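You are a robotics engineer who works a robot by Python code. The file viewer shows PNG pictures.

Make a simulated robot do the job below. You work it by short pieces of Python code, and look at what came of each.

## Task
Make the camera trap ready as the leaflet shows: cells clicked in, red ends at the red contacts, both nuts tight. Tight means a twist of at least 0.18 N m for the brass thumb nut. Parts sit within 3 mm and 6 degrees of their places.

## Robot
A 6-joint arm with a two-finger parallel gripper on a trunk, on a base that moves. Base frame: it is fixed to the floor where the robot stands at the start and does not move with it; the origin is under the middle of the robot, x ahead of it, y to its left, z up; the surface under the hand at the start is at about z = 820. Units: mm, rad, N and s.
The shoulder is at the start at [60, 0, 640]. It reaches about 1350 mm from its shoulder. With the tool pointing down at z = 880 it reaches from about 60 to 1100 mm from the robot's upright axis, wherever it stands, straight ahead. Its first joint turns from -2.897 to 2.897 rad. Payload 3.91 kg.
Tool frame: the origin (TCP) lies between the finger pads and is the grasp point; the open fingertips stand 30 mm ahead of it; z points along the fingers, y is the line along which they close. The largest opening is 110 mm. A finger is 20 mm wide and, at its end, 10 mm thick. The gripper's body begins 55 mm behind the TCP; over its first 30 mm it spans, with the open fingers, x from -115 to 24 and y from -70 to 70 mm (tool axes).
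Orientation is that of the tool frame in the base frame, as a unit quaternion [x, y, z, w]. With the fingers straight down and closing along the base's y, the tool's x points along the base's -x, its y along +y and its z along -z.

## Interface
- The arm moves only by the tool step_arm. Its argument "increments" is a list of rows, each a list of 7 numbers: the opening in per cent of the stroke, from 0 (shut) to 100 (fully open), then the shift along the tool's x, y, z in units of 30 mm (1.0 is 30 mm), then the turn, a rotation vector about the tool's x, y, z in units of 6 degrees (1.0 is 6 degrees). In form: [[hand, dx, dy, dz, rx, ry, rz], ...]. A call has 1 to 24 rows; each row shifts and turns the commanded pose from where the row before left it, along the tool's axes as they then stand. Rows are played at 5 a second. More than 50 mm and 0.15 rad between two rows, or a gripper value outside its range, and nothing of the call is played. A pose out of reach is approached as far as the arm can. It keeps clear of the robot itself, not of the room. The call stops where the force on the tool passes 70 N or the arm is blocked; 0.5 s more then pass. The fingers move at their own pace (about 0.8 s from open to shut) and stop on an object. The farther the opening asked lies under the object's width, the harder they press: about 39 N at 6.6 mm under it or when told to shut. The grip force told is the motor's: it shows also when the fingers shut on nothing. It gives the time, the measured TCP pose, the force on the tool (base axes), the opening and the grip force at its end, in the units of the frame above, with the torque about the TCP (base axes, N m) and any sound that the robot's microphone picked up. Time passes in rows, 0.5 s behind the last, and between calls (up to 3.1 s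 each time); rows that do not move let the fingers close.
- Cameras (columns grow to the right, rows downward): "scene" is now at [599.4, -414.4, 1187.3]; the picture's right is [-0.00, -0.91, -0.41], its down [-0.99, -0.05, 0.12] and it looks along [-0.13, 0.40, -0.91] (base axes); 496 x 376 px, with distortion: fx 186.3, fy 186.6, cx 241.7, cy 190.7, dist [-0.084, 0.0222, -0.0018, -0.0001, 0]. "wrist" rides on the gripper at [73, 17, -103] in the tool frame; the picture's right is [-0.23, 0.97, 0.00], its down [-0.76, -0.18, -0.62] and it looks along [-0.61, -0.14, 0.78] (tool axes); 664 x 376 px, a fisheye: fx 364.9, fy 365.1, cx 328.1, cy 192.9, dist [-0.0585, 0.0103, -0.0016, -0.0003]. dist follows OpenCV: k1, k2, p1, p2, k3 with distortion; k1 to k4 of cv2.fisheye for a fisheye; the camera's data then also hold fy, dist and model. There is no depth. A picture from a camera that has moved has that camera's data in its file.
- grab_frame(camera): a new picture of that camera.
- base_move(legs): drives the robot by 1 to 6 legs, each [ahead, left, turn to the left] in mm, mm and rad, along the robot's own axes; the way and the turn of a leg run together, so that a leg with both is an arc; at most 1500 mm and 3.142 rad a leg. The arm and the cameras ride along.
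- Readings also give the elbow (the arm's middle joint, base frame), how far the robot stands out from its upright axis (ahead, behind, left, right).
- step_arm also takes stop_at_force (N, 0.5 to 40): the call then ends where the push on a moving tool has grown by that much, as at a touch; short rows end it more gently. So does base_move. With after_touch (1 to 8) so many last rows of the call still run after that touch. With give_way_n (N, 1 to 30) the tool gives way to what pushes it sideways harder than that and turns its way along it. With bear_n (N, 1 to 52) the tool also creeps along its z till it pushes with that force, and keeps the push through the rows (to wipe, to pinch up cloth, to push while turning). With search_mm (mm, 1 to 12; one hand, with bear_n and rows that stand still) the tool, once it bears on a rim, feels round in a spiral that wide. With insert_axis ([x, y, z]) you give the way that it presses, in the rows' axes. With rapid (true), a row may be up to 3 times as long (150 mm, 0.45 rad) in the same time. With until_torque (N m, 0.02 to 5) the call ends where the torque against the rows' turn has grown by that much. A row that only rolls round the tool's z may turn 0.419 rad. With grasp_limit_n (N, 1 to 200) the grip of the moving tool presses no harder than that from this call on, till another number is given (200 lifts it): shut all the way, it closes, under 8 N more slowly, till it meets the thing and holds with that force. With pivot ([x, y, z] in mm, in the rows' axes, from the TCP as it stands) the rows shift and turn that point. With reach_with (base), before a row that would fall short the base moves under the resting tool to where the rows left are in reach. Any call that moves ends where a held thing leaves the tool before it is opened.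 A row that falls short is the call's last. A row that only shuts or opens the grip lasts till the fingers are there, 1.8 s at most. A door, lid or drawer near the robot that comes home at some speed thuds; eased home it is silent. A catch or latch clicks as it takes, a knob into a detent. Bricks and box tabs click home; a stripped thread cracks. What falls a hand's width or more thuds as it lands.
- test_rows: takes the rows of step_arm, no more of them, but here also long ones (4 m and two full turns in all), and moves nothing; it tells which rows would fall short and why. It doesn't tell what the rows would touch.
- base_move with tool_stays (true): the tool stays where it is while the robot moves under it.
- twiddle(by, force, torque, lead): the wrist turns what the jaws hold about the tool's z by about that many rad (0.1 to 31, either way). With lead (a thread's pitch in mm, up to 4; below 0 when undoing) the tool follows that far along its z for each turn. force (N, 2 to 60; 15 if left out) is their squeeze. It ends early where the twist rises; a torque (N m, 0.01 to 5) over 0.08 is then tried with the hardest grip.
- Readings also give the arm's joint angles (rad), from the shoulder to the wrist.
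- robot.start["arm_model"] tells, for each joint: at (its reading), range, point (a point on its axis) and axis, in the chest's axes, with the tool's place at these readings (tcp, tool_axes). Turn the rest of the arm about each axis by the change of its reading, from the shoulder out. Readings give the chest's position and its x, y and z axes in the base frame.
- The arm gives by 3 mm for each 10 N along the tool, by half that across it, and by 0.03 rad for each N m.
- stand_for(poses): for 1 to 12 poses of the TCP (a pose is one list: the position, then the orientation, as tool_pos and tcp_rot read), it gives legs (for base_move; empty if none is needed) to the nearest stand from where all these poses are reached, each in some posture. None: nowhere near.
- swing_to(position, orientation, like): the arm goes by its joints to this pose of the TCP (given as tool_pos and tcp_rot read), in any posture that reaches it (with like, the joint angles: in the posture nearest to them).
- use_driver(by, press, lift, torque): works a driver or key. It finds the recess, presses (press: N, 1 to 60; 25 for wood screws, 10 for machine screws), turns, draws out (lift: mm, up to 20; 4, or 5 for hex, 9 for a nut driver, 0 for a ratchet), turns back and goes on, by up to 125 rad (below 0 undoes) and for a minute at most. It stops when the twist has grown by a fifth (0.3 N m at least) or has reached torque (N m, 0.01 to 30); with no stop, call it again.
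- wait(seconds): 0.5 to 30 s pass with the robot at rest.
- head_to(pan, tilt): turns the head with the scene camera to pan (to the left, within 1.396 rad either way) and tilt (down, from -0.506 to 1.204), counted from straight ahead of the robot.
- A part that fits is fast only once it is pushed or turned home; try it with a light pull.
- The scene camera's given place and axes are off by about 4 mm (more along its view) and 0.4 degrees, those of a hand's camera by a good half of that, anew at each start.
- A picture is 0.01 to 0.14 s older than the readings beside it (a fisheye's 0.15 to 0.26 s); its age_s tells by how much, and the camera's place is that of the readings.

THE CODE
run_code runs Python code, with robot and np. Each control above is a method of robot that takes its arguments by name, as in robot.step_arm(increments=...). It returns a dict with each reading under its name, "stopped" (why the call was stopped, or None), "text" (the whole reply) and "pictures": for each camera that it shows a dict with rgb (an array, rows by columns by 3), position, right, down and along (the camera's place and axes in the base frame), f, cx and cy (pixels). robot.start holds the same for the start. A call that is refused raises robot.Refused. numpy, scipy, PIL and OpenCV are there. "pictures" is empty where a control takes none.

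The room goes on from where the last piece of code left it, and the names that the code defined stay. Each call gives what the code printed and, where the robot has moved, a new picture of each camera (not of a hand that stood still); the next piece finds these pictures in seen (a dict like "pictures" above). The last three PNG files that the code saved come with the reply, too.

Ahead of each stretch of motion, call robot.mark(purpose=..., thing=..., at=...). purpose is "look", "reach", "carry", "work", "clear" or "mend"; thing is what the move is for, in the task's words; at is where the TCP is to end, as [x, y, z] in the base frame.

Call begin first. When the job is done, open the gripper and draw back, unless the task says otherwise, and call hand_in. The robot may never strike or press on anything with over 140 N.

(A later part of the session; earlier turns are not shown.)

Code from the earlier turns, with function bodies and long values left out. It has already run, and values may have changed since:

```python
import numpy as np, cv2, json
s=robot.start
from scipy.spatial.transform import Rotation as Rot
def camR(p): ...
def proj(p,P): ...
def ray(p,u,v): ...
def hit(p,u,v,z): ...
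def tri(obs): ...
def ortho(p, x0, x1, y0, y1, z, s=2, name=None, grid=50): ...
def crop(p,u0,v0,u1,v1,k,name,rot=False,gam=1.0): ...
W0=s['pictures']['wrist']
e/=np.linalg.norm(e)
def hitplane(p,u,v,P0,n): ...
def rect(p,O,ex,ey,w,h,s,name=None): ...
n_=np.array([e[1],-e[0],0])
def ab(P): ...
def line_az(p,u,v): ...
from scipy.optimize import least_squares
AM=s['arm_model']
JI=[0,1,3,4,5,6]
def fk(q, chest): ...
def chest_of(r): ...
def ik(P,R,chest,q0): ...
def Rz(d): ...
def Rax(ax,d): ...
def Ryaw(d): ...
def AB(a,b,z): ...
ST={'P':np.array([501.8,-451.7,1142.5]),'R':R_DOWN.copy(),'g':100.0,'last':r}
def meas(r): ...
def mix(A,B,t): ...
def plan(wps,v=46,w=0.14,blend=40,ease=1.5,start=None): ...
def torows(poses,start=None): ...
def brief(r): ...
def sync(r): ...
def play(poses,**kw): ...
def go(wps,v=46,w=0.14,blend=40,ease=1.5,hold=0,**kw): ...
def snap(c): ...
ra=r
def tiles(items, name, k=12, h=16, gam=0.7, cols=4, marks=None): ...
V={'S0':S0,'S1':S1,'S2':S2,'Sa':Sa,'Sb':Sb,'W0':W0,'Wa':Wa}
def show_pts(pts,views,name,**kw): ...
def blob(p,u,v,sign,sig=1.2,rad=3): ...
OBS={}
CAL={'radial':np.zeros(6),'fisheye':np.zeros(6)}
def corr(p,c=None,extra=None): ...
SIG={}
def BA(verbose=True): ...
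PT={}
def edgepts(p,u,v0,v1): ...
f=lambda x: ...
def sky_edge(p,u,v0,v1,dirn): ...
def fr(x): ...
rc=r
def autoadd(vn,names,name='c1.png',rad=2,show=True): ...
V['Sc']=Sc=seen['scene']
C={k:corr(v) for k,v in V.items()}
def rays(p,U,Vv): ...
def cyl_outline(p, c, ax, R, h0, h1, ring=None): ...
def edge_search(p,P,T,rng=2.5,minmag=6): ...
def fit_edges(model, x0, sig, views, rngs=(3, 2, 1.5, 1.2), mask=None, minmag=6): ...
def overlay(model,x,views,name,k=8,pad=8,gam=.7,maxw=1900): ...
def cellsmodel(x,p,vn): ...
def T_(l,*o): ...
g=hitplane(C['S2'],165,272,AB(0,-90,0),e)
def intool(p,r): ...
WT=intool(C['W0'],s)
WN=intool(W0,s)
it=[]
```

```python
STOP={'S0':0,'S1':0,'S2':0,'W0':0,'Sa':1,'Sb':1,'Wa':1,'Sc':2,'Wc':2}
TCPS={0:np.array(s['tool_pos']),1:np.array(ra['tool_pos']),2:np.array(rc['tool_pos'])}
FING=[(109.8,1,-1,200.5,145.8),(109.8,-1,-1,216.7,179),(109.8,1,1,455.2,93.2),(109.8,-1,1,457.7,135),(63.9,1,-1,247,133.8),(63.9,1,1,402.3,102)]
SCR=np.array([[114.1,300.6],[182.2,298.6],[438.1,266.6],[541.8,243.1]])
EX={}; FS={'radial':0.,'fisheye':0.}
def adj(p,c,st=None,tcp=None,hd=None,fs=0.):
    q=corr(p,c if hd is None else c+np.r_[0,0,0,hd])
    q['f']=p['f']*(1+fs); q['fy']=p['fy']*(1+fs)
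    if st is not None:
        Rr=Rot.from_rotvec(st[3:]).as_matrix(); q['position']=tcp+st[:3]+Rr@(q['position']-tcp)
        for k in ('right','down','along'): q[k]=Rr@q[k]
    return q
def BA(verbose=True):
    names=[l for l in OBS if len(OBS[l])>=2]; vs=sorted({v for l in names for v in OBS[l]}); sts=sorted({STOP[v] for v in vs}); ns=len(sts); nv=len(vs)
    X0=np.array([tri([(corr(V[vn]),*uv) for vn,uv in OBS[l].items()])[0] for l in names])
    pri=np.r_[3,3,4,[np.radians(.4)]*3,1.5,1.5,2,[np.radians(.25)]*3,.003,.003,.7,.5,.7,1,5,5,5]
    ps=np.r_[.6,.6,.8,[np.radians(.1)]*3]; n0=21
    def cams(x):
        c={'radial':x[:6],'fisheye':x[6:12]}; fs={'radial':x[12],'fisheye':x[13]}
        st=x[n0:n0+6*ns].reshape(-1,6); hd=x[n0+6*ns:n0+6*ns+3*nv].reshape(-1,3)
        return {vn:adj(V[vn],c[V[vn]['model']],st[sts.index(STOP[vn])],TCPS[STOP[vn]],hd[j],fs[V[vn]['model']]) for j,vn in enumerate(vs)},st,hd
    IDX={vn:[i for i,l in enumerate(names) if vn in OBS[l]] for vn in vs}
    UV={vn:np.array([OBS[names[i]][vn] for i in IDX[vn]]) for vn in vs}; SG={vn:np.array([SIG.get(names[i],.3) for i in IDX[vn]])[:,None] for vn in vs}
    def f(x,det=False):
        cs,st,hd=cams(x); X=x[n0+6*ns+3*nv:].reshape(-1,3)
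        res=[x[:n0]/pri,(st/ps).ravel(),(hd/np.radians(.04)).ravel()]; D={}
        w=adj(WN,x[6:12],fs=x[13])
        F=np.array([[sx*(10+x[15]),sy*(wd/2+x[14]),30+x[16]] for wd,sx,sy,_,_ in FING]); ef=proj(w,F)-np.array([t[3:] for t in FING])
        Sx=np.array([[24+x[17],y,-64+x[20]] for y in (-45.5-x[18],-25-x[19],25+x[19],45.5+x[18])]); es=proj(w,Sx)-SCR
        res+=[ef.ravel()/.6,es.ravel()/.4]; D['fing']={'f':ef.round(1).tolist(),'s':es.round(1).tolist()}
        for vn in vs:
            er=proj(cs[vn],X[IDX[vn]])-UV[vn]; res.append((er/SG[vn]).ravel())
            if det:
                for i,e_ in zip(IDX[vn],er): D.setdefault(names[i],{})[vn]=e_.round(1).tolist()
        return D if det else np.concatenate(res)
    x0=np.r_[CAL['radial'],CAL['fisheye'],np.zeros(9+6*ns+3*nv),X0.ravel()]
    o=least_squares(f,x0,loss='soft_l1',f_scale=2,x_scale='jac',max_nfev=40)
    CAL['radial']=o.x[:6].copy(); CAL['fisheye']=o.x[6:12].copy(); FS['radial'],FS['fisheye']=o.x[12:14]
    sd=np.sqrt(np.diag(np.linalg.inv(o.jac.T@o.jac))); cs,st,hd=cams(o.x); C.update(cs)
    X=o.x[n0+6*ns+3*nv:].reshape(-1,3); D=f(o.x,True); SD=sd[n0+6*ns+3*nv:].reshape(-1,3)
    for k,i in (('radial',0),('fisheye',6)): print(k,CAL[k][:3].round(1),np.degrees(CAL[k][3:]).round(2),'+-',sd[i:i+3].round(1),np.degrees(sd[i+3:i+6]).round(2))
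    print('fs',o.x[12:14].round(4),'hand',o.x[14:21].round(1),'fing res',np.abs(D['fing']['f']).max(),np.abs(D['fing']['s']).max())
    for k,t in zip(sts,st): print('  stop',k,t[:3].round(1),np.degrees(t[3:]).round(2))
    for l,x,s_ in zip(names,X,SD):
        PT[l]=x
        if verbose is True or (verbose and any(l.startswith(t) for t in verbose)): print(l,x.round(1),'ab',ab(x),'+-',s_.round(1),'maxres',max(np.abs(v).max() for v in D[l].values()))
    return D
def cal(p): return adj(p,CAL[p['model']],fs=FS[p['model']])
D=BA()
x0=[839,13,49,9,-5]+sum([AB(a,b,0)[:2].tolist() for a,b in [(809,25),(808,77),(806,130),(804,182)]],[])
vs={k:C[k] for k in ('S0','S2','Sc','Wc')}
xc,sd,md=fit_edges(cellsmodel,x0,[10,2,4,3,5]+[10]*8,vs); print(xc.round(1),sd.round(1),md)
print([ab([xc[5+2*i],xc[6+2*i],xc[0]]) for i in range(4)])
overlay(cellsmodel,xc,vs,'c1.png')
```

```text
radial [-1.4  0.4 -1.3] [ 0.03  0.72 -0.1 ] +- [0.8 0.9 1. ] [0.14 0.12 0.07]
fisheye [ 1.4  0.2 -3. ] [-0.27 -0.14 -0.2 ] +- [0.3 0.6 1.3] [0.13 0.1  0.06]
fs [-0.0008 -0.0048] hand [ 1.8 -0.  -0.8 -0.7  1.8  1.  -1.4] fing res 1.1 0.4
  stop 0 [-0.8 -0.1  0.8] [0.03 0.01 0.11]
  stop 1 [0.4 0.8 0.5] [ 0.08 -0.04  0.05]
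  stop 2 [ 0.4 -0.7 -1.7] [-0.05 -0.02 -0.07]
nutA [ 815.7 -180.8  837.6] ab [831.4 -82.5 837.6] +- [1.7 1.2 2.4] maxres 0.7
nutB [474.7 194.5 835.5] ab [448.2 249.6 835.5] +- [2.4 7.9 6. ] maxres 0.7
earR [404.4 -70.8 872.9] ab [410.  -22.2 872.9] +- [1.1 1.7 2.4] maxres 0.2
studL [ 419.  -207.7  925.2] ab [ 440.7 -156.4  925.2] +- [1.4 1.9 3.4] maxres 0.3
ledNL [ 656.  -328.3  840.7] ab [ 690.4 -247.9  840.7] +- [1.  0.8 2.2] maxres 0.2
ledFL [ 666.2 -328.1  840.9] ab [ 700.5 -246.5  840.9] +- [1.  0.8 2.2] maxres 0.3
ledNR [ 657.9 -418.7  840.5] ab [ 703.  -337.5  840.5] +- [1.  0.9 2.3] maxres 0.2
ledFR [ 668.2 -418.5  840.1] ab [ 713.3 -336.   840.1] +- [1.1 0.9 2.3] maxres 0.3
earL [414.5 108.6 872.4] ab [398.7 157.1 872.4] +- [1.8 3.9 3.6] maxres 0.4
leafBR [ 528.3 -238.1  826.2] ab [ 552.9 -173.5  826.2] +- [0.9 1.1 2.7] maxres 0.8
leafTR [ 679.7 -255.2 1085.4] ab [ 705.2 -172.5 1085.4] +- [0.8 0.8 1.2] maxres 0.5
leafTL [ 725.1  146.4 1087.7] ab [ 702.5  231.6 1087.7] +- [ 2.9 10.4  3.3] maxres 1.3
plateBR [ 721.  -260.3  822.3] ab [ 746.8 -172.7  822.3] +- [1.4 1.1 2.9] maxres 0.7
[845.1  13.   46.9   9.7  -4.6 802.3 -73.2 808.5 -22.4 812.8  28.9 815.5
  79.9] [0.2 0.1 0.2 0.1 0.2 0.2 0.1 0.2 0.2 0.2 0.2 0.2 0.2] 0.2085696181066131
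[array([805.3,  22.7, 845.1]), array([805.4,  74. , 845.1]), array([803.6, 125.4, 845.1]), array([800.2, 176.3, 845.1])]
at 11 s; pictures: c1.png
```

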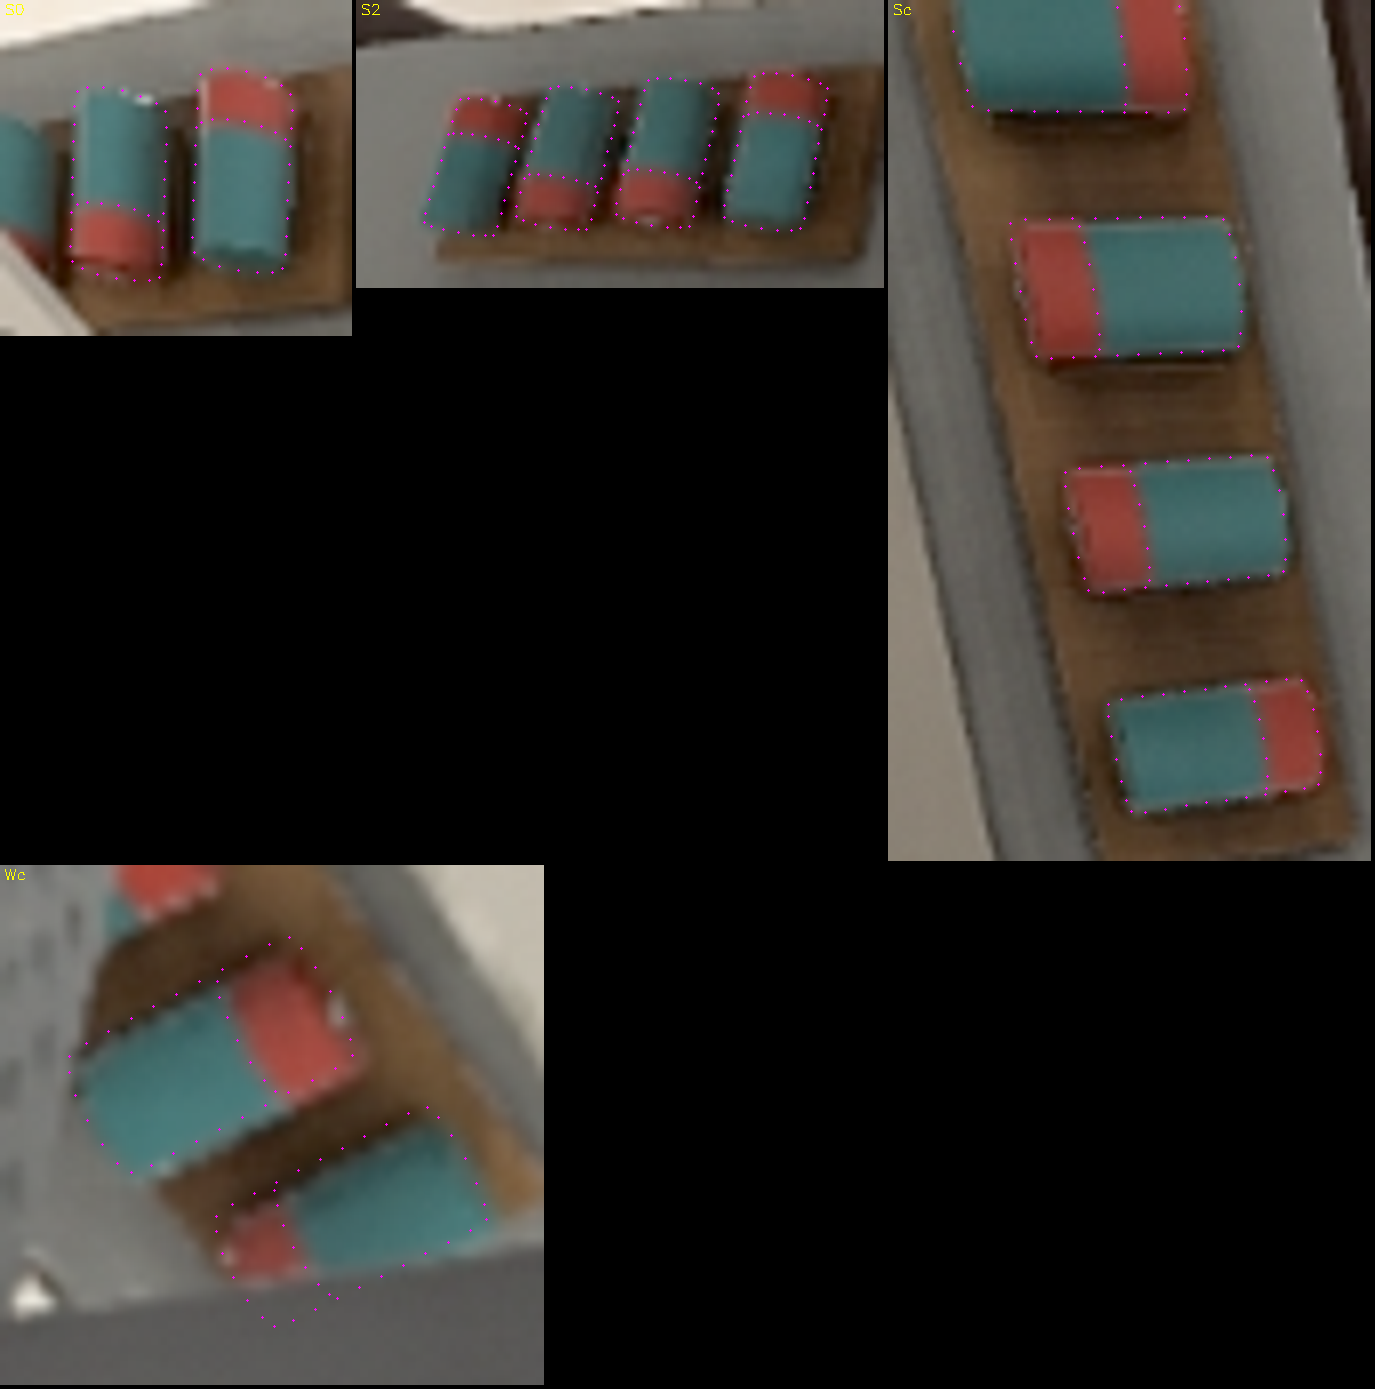

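```python
P,R=meas(rc); hd=np.array([np.cos(-.005),np.sin(-.005),0]); sup=779+np.array([1.2,-.4,0])@hd
print('support beyond head cam',sup-Sc['position']@hd,'dir in cam axes',(camR(Sc)@hd).round(2),'beyond wrist centre',sup-(P-205*R[:,2])@hd)
def sd_box(P,c,Rb,h):
    q=np.abs((P-c)@Rb)-h; return np.linalg.norm(np.maximum(q,0),axis=-1)+np.minimum(q.max(-1),0)
def sd_cap(P,A,B,r):
    t=np.clip((P-A)@(B-A)/((B-A)@(B-A)),0,1); return np.linalg.norm(P-A-t[:,None]*(B-A),axis=-1)-r
ZT=822.; Z=np.array([0,0,1.]); RAB=np.c_[n_,e,Z]
def board(a0,b0,b1,a1,z1):
    A=AB(a0,0,ZT); B=AB(a1,0,z1); u=(B-A)/np.linalg.norm(B-A); nn=np.cross(e,u)
    return lambda P: sd_box(P,(A+B)/2+e*(b0+b1)/2+2*nn,np.c_[u,e,nn],np.array([np.linalg.norm(B-A)/2,(b1-b0)/2,3]))
def gusset(b):
    # triangle (555,822),(740,822),(680,1035)
    def f(P):
        Q=P@RAB; a,z=Q[:,0],Q[:,2]; d1=((a-740)*213+(z-822)*60)/221.3; d2=-(a-555)*.866+(z-822)*.5
        d=np.maximum(np.maximum(d1,d2),z-1035); db=np.abs(Q[:,1]-b)-2
        return np.hypot(np.maximum(d,0),np.maximum(db,0))+np.minimum(np.maximum(d,db),0)
    return f
def abox(a0,a1,b0,b1,z0,z1): return lambda P: sd_box(P,AB((a0+a1)/2,(b0+b1)/2,(z0+z1)/2),RAB,np.array([a1-a0,b1-b0,z1-z0])/2)
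dr=Rz(-4.9)@np.array([0,1.,0]); RL=np.array([934.7,0,949.4])
OB={'leaf':board(553,-175,233,705,1086),'gusL':gusset(161),'gusR':gusset(-91),
 'rail':lambda P:sd_cap(P,RL-1500*dr,RL+1500*dr,27),'post':lambda P:sd_cap(P,AB(920,600,0),AB(920,600,2400),50),
 'gleaf':board(650,455,1040,805,1086),'bleaf':board(688,-950,-526,840,1086),
 'lantern':lambda P:sd_cap(P,AB(429,655,820),AB(429,655,985),72),
 'table':lambda P:sd_box(P,np.array([297+290,0,ZT-20]),Rz(-5),np.array([290,1500,20])),
 'pipes':abox(380,585,-560,-450,820,935),'cover':abox(345,470,-40,175,820,915),'trap':abox(370,505,-360,-135,820,928),'rack':abox(773,843,-3,214,820,828)}
def grid(xs,ys,zs): return np.array([[x,y,z] for x in xs for y in ys for z in zs],float)
def headpts(pan,tilt):
    Rh=Rot.from_rotvec([-pan,0,0]).as_matrix()@Rot.from_rotvec([0,tilt,0]).as_matrix()
    return np.array([-85,0,-131.])+np.array([[-24.6,y,76] for y in (-30,-15,0,15,30)]+[[-12,0,40]])@Rh.T
def parts(P,R,g,chest,q,head):
    w=g*1.1/2
    L={'fing':(np.vstack([grid([-10,0,10],[s_*w,s_*(w+10)],[30,18,5]) for s_ in (1,-1)]+[grid([-10,10],[s_*(w+16)],[5,-15,-35,-55]) for s_ in (1,-1)]),0),
       'body':(grid([-26,0,26],[-60,-30,0,30,60],[-55,-75,-95,-115,-135]),0),'wcam':(np.array([[82,19,-114.],[55,10,-125]]),24),
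       'neck':(np.array([[-85,0,-131.],[-55,0,-131]]),38),'head':(headpts(*head),22),'flange':(grid([0],[0],[-150,-175]),48),'wrist':(grid([0],[0],[-205]),62)}
    out={k:(p@R.T+P,r_) for k,(p,r_) in L.items()}
    _,_,pts,axs=fk(q,chest); d=-axs[4]
    out['fore']=(pts[5]+np.arange(20,540,15)[:,None]*d,43); out['elbow']=(pts[3][None],75)
    du=(pts[2]-pts[1])/np.linalg.norm(pts[2]-pts[1]); out['upper']=(pts[1]+np.arange(100,590,20)[:,None]*du,52)
    return out
QLO=np.array(AM['range'])[:,0]; QHI=np.array(AM['range'])[:,1]
def clear(P,R,g,chest,q0,head=(0,.3),skip=(),n=4):
    q,c=ik(P,R,chest,q0); out=[]
    for k,(p,r_) in parts(P,R,g,chest,q,head).items():
        for o,f in OB.items():
            if (k,o) in skip or o in skip: continue
            out.append((round(float(f(p).min()-r_),1),k,o))
    out.sort(); lim=min((q-QLO)[JI].min(),(QHI-q)[JI].min())
    return out[:n],q,lim,c
CELL=[AB(807,24,842),AB(807,76,842),AB(805,128,842),AB(802,180,842)]
ax_c=Rz(-4.6)@np.array([1.,0,0])
def Rend(psi,phi=0,flip=0): return Rax(e,phi)@Rax(ax_c,-psi)@Ryaw(-4.6+(-90 if not flip else 90))
print(Rend(40).round(2))
SK={('fing','rack'),('fing','table')}
for sa,sb_ in ((60,600),(60,720),(140,550),(140,650)):
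    ch=(AB(sa,sb_,639.5),np.eye(3)); print('stand',sa,sb_)
    for i,psis in ((3,(25,35)),(2,(35,45)),(1,(45,50)),(0,(50,54))):
        for psi in psis:
            R=Rend(psi); P=CELL[i]-25*R[:,2]
            o,q,lim,c=clear(P,R,62,ch,[.5,.4,0,1.4,.6,1.3,1.],skip=SK,n=3); print('  ',i,psi,o,q.round(2),round(lim,2))
```

```text
support beyond head cam 37.08226884319208 dir in cam axes [ 0.91 -0.33  0.26] beyond wrist centre 73.0840174200348
[[ 0.06  1.   -0.05]
 [ 0.76 -0.08 -0.64]
 [-0.64 -0.   -0.77]]
stand 60 600
   3 25 [(23.4, 'fing', 'gusL'), (34.2, 'fore', 'leaf'), (36.9, 'body', 'rail')] [ 0.53  0.4   0.    1.48 -0.44  1.11  1.29] 0.9
   3 35 [(23.9, 'fing', 'gusL'), (37.2, 'body', 'rail'), (44.6, 'head', 'rail')] [ 0.49  0.38  0.    1.54 -0.65  1.05  1.44] 0.95
   2 35 [(23.8, 'fore', 'leaf'), (25.7, 'fing', 'gusL'), (27.7, 'body', 'gusL')] [ 0.55  0.42  0.    1.48 -0.64  1.04  1.38] 0.97
   2 45 [(24.0, 'fing', 'gusL'), (29.2, 'body', 'gusL'), (35.9, 'body', 'rail')] [ 0.52  0.41  0.    1.54 -0.87  1.    1.55] 1.01
   1 45 [(11.0, 'fore', 'leaf'), (22.3, 'body', 'gusL'), (33.5, 'wcam', 'rack')] [ 0.57  0.45  0.    1.48 -0.85  0.97  1.49] 1.03
   1 50 [(19.3, 'body', 'gusL'), (22.0, 'wcam', 'rack'), (22.5, 'wcam', 'table')] [ 0.56  0.45  0.    1.52 -0.98  0.96  1.59] 1.04
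   0 50 [(-16.5, 'fore', 'leaf'), (16.5, 'wcam', 'rack'), (22.5, 'wcam', 'table')] [ 0.61  0.49  0.    1.46 -0.96  0.93  1.53] 1.07
   0 54 [(-6.9, 'fore', 'leaf'), (5.4, 'wcam', 'rack'), (11.4, 'wcam', 'table')] [ 0.6   0.48  0.    1.48 -1.07  0.93  1.62] 1.08
stand 60 720
   3 25 [(23.4, 'fing', 'gusL'), (36.9, 'body', 'rail'), (38.7, 'body', 'gusL')] [ 0.66  0.5   0.    1.33 -0.41  1.11  1.14] 0.9
   3 35 [(23.9, 'fing', 'gusL'), (37.2, 'body', 'rail'), (44.6, 'head', 'rail')] [ 0.62  0.47  0.    1.4  -0.62  1.02  1.29] 0.99
   2 35 [(25.7, 'fing', 'gusL'), (27.7, 'body', 'gusL'), (34.2, 'fore', 'leaf')] [ 0.68  0.52  0.    1.32 -0.59  1.01  1.22] 0.99
   2 45 [(24.0, 'fing', 'gusL'), (29.2, 'body', 'gusL'), (35.9, 'body', 'rail')] [ 0.65  0.5   0.    1.4  -0.83  0.94  1.41] 1.06
   1 45 [(22.3, 'body', 'gusL'), (24.1, 'fore', 'leaf'), (33.5, 'wcam', 'rack')] [ 0.7   0.55  0.    1.32 -0.81  0.93  1.34] 1.08
   1 50 [(19.3, 'body', 'gusL'), (22.0, 'wcam', 'rack'), (22.5, 'wcam', 'table')] [ 0.68  0.54  0.    1.36 -0.93  0.9   1.45] 1.1
   0 50 [(-0.9, 'fore', 'leaf'), (16.5, 'wcam', 'rack'), (22.5, 'wcam', 'table')] [ 0.73  0.6   0.    1.27 -0.91  0.89  1.38] 1.12
   0 54 [(5.4, 'wcam', 'rack'), (8.7, 'fore', 'leaf'), (11.4, 'wcam', 'table')] [ 0.72  0.59  0.    1.31 -1.02  0.87  1.47] 1.14
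stand 140 550
   3 25 [(23.4, 'fing', 'gusL'), (32.5, 'fore', 'leaf'), (36.9, 'body', 'rail')] [ 0.51  0.25  0.    1.7  -0.46  1.06  1.34] 0.87
   3 35 [(23.9, 'fing', 'gusL'), (37.2, 'body', 'rail'), (44.6, 'head', 'rail')] [ 0.47  0.23  0.    1.75 -0.67  1.02  1.51] 0.81
   2 35 [(21.3, 'fore', 'leaf'), (25.7, 'fing', 'gusL'), (27.7, 'body', 'gusL')] [ 0.53  0.27  0.    1.7  -0.66  0.99  1.44] 0.86
   2 45 [(24.0, 'fing', 'gusL'), (29.2, 'body', 'gusL'), (35.9, 'body', 'rail')] [ 0.49  0.26  0.    1.76 -0.9   0.97  1.63] 0.81
   1 45 [(8.0, 'fore', 'leaf'), (22.3, 'body', 'gusL'), (33.5, 'wcam', 'rack')] [ 0.56  0.3   0.    1.71 -0.89  0.93  1.57] 0.85
   1 50 [(19.3, 'body', 'gusL'), (20.8, 'fore', 'leaf'), (22.0, 'wcam', 'rack')] [ 0.54  0.3   0.    1.74 -1.02  0.93  1.68] 0.82
   0 50 [(-19.8, 'fore', 'leaf'), (16.5, 'wcam', 'rack'), (22.5, 'wcam', 'table')] [ 0.61  0.33  0.    1.69 -1.01  0.89  1.62] 0.88
   0 54 [(-10.2, 'fore', 'leaf'), (5.4, 'wcam', 'rack'), (11.4, 'wcam', 'table')] [ 0.6   0.33  0.    1.71 -1.12  0.9   1.71] 0.85
stand 140 650
   3 25 [(23.4, 'fing', 'gusL'), (30.3, 'upper', 'table'), (36.9, 'body', 'rail')] [ 0.63  0.32  0.    1.6  -0.43  1.03  1.2 ] 0.97
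   3 35 [(23.9, 'fing', 'gusL'), (32.8, 'upper', 'table'), (37.2, 'body', 'rail')] [ 0.59  0.3   0.    1.66 -0.65  0.96  1.38] 0.9
   2 35 [(25.7, 'fing', 'gusL'), (26.1, 'upper', 'table'), (27.7, 'body', 'gusL')] [ 0.65  0.34  0.    1.6  -0.64  0.95  1.31] 0.97
   2 45 [(24.0, 'fing', 'gusL'), (27.4, 'upper', 'table'), (29.2, 'body', 'gusL')] [ 0.62  0.33  0.    1.67 -0.89  0.9   1.52] 0.9
   1 45 [(19.8, 'fore', 'leaf'), (21.0, 'upper', 'table'), (22.3, 'body', 'gusL')] [ 0.68  0.38  0.    1.6  -0.87  0.88  1.45] 0.97
   1 50 [(19.3, 'body', 'gusL'), (21.2, 'upper', 'table'), (22.0, 'wcam', 'rack')] [ 0.66  0.37  0.    1.63 -1.    0.86  1.57] 0.93
   0 50 [(-6.4, 'fore', 'leaf'), (15.4, 'upper', 'table'), (16.5, 'wcam', 'rack')] [ 0.72  0.42  0.    1.57 -0.98  0.83  1.51] 1.0
   0 54 [(3.1, 'fore', 'leaf'), (5.4, 'wcam', 'rack'), (11.4, 'wcam', 'table')] [ 0.71  0.41  0.    1.59 -1.1   0.83  1.61] 0.97
at 11 s; pictures: none, as the robot has not moved
```

```python
def leg_to(r,a,b,head):
    x,y,h=r['robot x, y, heading']; th=head-h; d=Rz(-np.degrees(h))[:2,:2]@(AB(a,b,0)[:2]-[x,y])
    if abs(th)<1e-3: return [float(d[0]),float(d[1]),0.]
    Vm=np.array([[np.sin(th),-(1-np.cos(th))],[1-np.cos(th),np.sin(th)]])/th
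    u=np.linalg.solve(Vm,d); return [float(u[0]),float(u[1]),float(th)]
leg=leg_to(rc,52,645,-0.5); print(leg)
robot.mark(purpose="reach",thing="cells",at=[610,150,1164])
r=robot.base_move(legs=[leg]); sync(r); ST['g']=58; brief(r); print(r['robot x, y, heading'],r['chest position'],ab(r['chest position']),r['stands out'])
rd=r
```

```text
[-35.77272428301482, 652.9242354130035, -0.495]
t 14.7 stop: None | pos [ 607.6  148.1 1163.5] ab [ 585.7  219.3 1163.5] err [0. 0. 0.] [0. 0. 0.] | F [-0.5, -0.1, -0.8] T [0.01, -0.01, 0.03] | w 63.9 gf 0.1 | q [0.307, 0.168, 0.0, 1.213, -0.045, 2.005, -1.607]
[129.4, 635.3, -0.5] [181.3, 606.5, 638.5] [107.9 623.8 638.5] [780.0, 305.0, 305.0, 305.0]
at 15 s; pictures: scene, wrist
```

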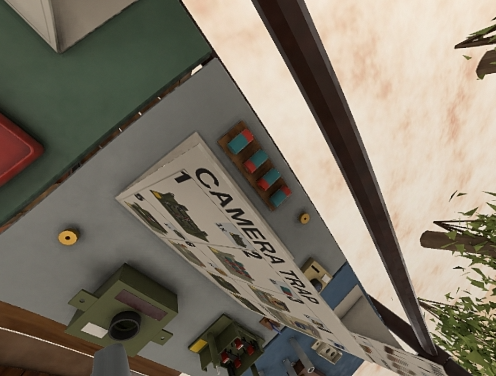

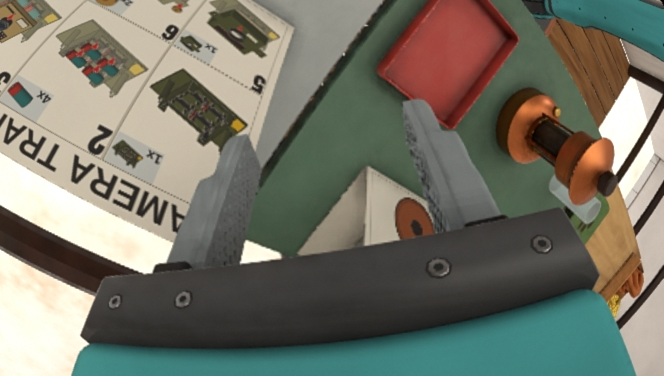

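```python
def addstop(k,r,**views):
    TCPS[k]=np.array(r['tool_pos'])
    for vn,p in views.items(): V[vn]=p; STOP[vn]=k; C[vn]=cal(p)
addstop(3,rd,Sd=seen['scene'],Wd=seen['wrist']); Sd=V['Sd']; Wd=V['Wd']
it=[]
for l in ['nutA','nutB','earR','earL','studL','leafTL','leafTR','leafBR']:
    for vn in ('Sd','Wd'):
        u,v=proj(C[vn],PT[l])
        if 0<u<V[vn]['rgb'].shape[1] and 0<v<376: it.append((V[vn],u,v,f'{l} {vn} {u:.1f},{v:.1f}'))
tiles(it,'c1.png',k=12,h=14,cols=5)
A=AB(553,231,826);T=AB(703,231,1086); up=(T-A)/np.linalg.norm(T-A)
rect(C['Wd'],T+e*10+up*5,-e,-up,330,315,4,'l1.png')
crop(Sd,0,100,400,376,4,'c2.png',gam=.8)
```

```text
at 15 s; pictures: c1.png, l1.png, c2.png
```

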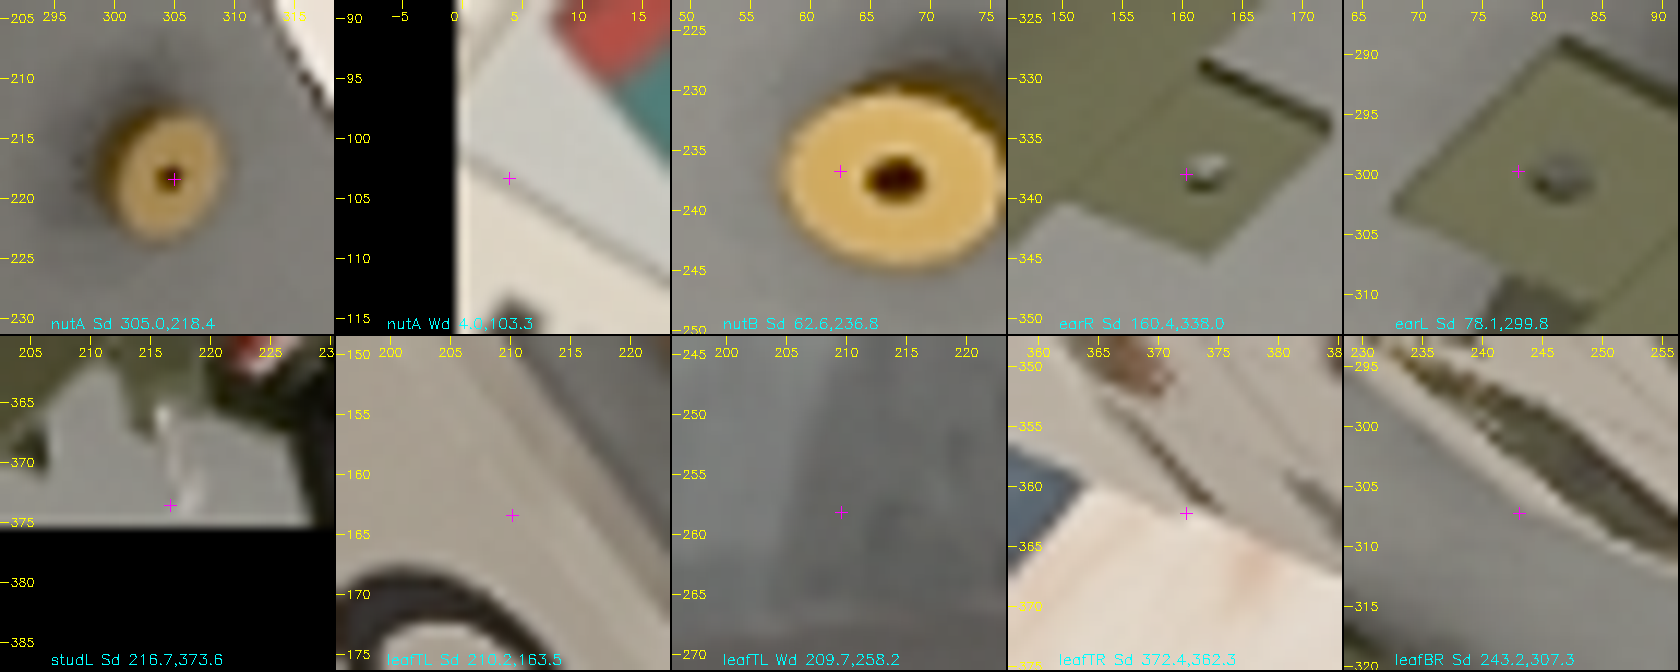

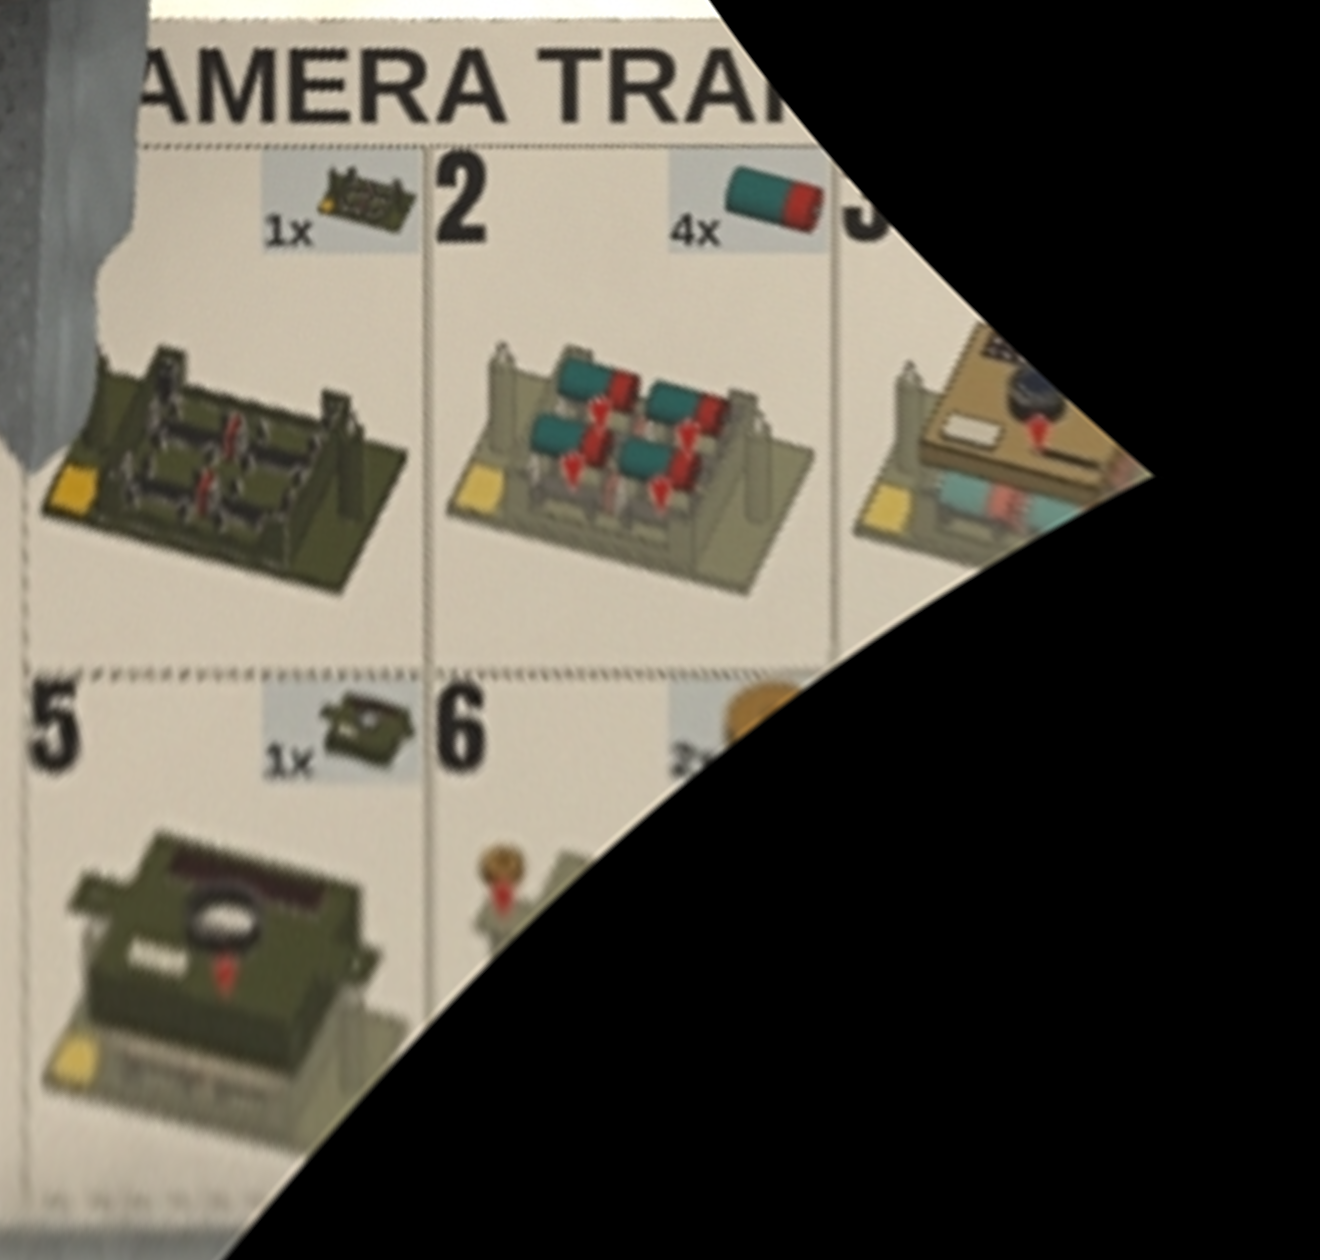

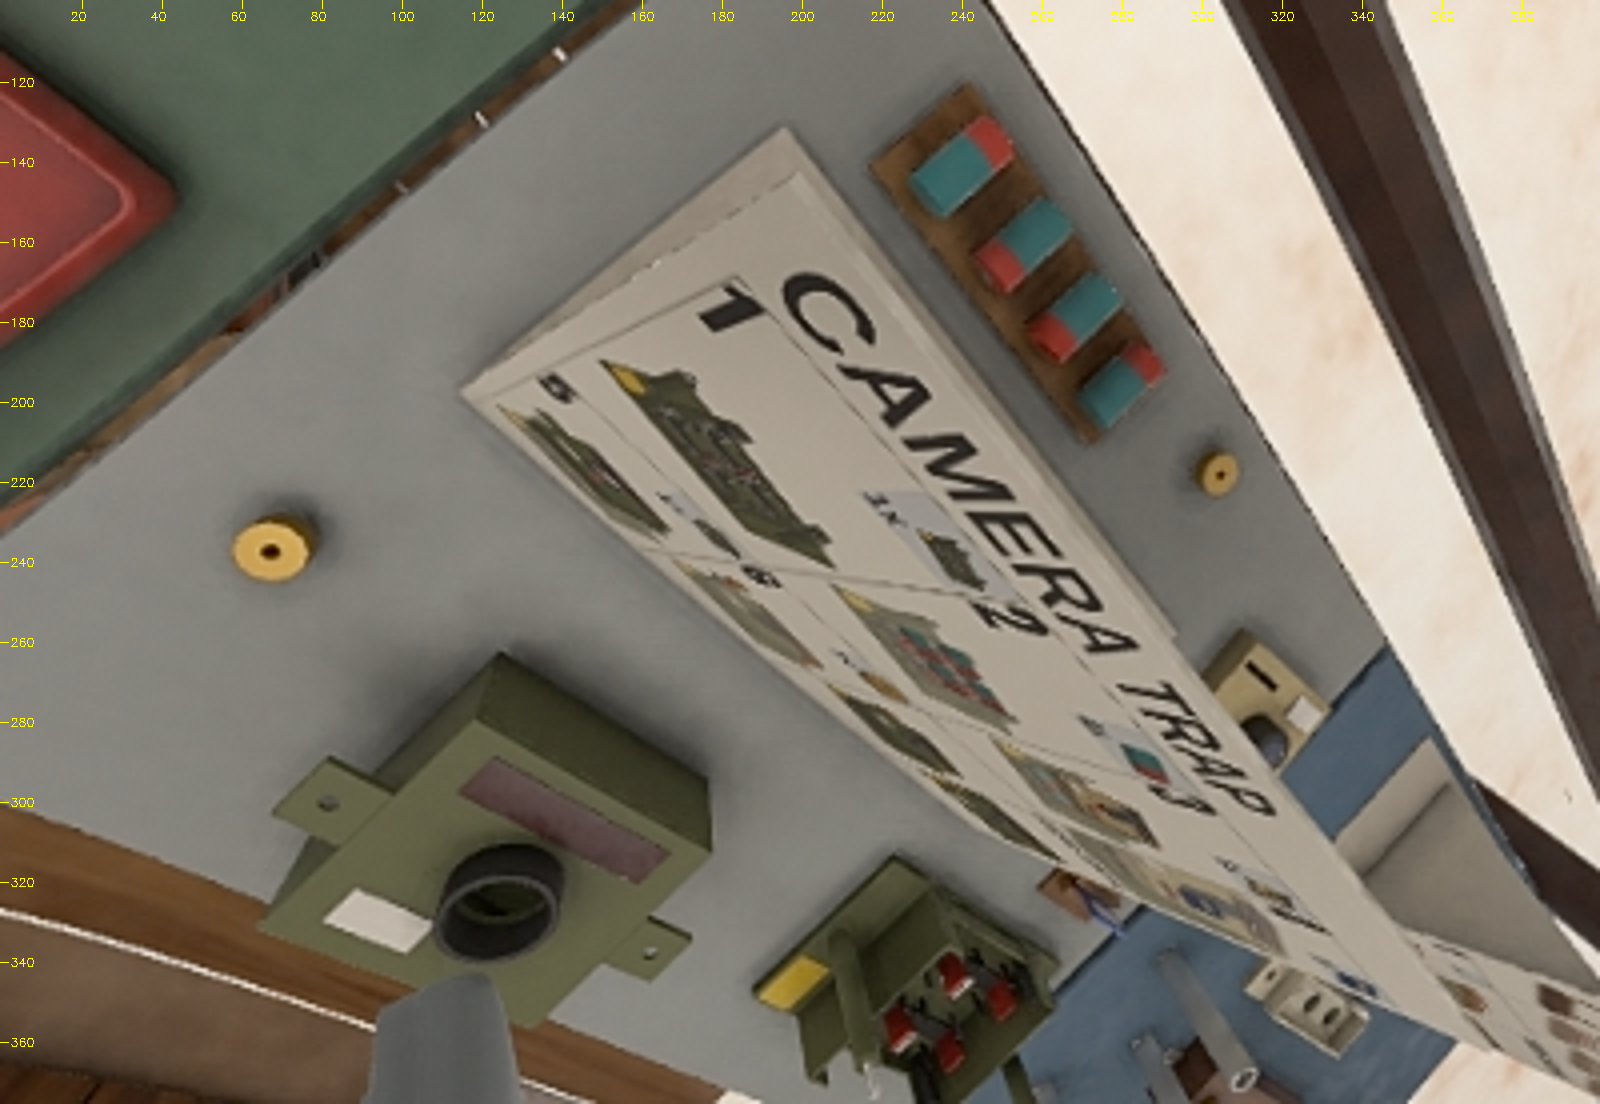

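```python
OBS['nutA']['Sd']=blob(Sd,304.5,218.3,-1,1,2); OBS['nutB']['Sd']=blob(Sd,67,237.5,-1,1.5,2); OBS['earR']['Sd']=(162,337.8); OBS['earL']['Sd']=(81.5,300.3)
OBS['leafTL']['Sd']=(198.3,142.6); OBS['studL']['Sd']=(217.8,373)
OBS['leafBL']={'Sd':(114,198),'Wd':(293.5,26),'Sa':(226.3,178.5)}; SIG['leafBL']=.8
OBS['plateBL']={'Sd':(195,131),'S2':(131.5,246.5)}; SIG['plateBL']=.7
D=BA()
for l in ('nutA','nutB','earR','earL','leafTL','leafBL'): print(l,D[l])
x0=[842,13,48,9,-5]+sum([c[:2].tolist() for c in CELL],[])
vs={k:C[k] for k in ('S0','S2','Sc','Sd')}
xc,sd,md=fit_edges(cellsmodel,x0,[10,2,4,3,5]+[10]*8,vs); print(xc.round(1),sd.round(1),md)
print([ab([xc[5+2*i],xc[6+2*i],xc[0]]) for i in range(4)])
overlay(cellsmodel,xc,vs,'c1.png')
T_('rack NL',('Sd',216.5,141),('Wc',306.5,247.5),('S2',140.5,238.5)); T_('rack NR',('Sd',272.5,211),('Sc',178.7,125),('S2',193,239.5),('S0',179.5,94.3))
print('green plate corner',ab(hit(C['Sd'],58,53,823)),'green leaflet foot',ab(hit(C['Wd'],368,166,825)))
```

```text
radial [-1.9  1.1 -1.5] [-0.05  0.8  -0.11] +- [0.7 0.7 0.9] [0.1  0.1  0.06]
fisheye [ 1.4  0.3 -2.9] [-0.22 -0.14 -0.21] +- [0.3 0.6 1.2] [0.12 0.09 0.06]
fs [-0.0012 -0.0046] hand [ 1.7 -0.  -0.7 -0.8  1.8  1.  -1.3] fing res 1.1 0.4
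  stop 0 [-0.4  0.   0.5] [-0.02 -0.01  0.05]
  stop 1 [0.4 0.6 0.2] [ 0.05 -0.05  0.03]
  stop 2 [ 0.2 -1.  -2.3] [-0.07  0.01 -0.05]
  stop 3 [-0.2  0.2  0.7] [ 0.02  0.01 -0.01]
nutA [ 814.7 -182.   838. ] ab [830.6 -83.8 838. ] +- [1.1 0.8 1.4] maxres 0.7
nutB [476.5 188.  838. ] ab [450.7 243.4 838. ] +- [1.3 1.5 1.9] maxres 0.7
earR [405.3 -73.3 874.7] ab [411.1 -24.5 874.7] +- [0.9 0.9 1.3] maxres 0.3
studL [ 419.6 -209.2  926.8] ab [ 441.5 -157.8  926.8] +- [0.9 0.9 1.4] maxres 0.4
ledNL [ 655.3 -329.   842. ] ab [ 689.8 -248.7  842. ] +- [0.8 0.7 1.5] maxres 0.3
ledFL [ 665.5 -328.9  842.1] ab [ 699.9 -247.3  842.1] +- [0.8 0.7 1.5] maxres 0.3
ledNR [ 657.2 -419.1  841.9] ab [ 702.4 -338.   841.9] +- [0.8 0.8 1.5] maxres 0.2
ledFR [ 667.4 -418.9  841.6] ab [ 712.5 -336.5  841.6] +- [0.9 0.8 1.5] maxres 0.2
earL [415.8 103.9 874.8] ab [400.5 152.6 874.8] +- [1.2 1.3 1.6] maxres 0.5
leafBR [ 528.3 -239.5  828.1] ab [ 553.  -174.9  828.1] +- [0.9 0.9 2. ] maxres 0.8
leafTR [ 679.1 -255.8 1085.7] ab [ 704.7 -173.1 1085.7] +- [0.7 0.8 1. ] maxres 0.3
leafTL [ 728.1  159.1 1083.1] ab [ 704.   244.6 1083.1] +- [1.  1.  1.4] maxres 1.3
plateBR [ 720.1 -261.4  823.4] ab [ 746.1 -173.8  823.4] +- [1.1 1.  2.4] maxres 0.7
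leafBL [575.9 175.7 825.8] ab [550.9 242.9 825.8] +- [1.2 1.4 3.5] maxres 0.6
plateBL [768.2 155.6 824.2] ab [744.3 245.9 824.2] +- [1.6 1.6 3. ] maxres 0.4
nutA {'S0': [-0.1, -0.2], 'S1': [-0.2, 0.1], 'S2': [-0.1, 0.2], 'Sc': [0.1, -0.6], 'Sd': [0.1, 0.0], 'Wa': [0.4, -0.0], 'Wc': [-0.7, -0.6]}
nutB {'S0': [-0.1, -0.3], 'S1': [0.7, -0.4], 'S2': [-0.1, -0.3], 'Sa': [0.1, 0.2], 'Sd': [-0.3, 0.4]}
earR {'S0': [0.2, 0.2], 'S1': [0.1, 0.0], 'Sa': [0.1, 0.0], 'Sd': [-0.1, -0.1], 'Wa': [-0.0, 0.3], 'Wc': [0.1, -0.1]}
earL {'S0': [-0.1, -0.0], 'Sa': [-0.2, 0.3], 'Sd': [-0.1, -0.0], 'Wa': [-0.5, -0.0], 'Wc': [0.2, 0.1]}
leafTL {'S1': [-0.0, -1.3], 'S2': [0.7, -0.3], 'Sa': [-1.3, -0.1], 'Sd': [-0.1, 0.2]}
leafBL {'Sa': [0.2, 0.6], 'Sd': [0.2, 0.5], 'Wd': [0.3, 0.5]}
[839.8  13.4  47.8   9.7  -4.7 803.  -70.7 808.5 -22.2 813.2  29.8 816.2
  82.1] [0.2 0.1 0.2 0.1 0.3 0.1 0.2 0.1 0.1 0.1 0.1 0.1 0.2] 0.2202815146145626
[array([805.8,  25.3, 839.8]), array([805.4,  74.1, 839.8]), array([803.8, 126.4, 839.8]), array([800.7, 178.6, 839.8])]
rack NL [786.6 113.5 827.2] ab [767.5 206.3 827.2] [[0.9, -0.6], [-0.8, 1.1], [0.1, 1.4]]
rack NR [767.6 -97.3 826.9] ab [773.7  -5.2 826.9] [[-0.0, 0.2], [0.3, -0.3], [-0.3, 0.3], [0.4, -0.2]]
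green plate corner [652.  453.2 823. ] green leaflet foot [652.4 456.2 825. ]
at 15 s; pictures: c1.png
```

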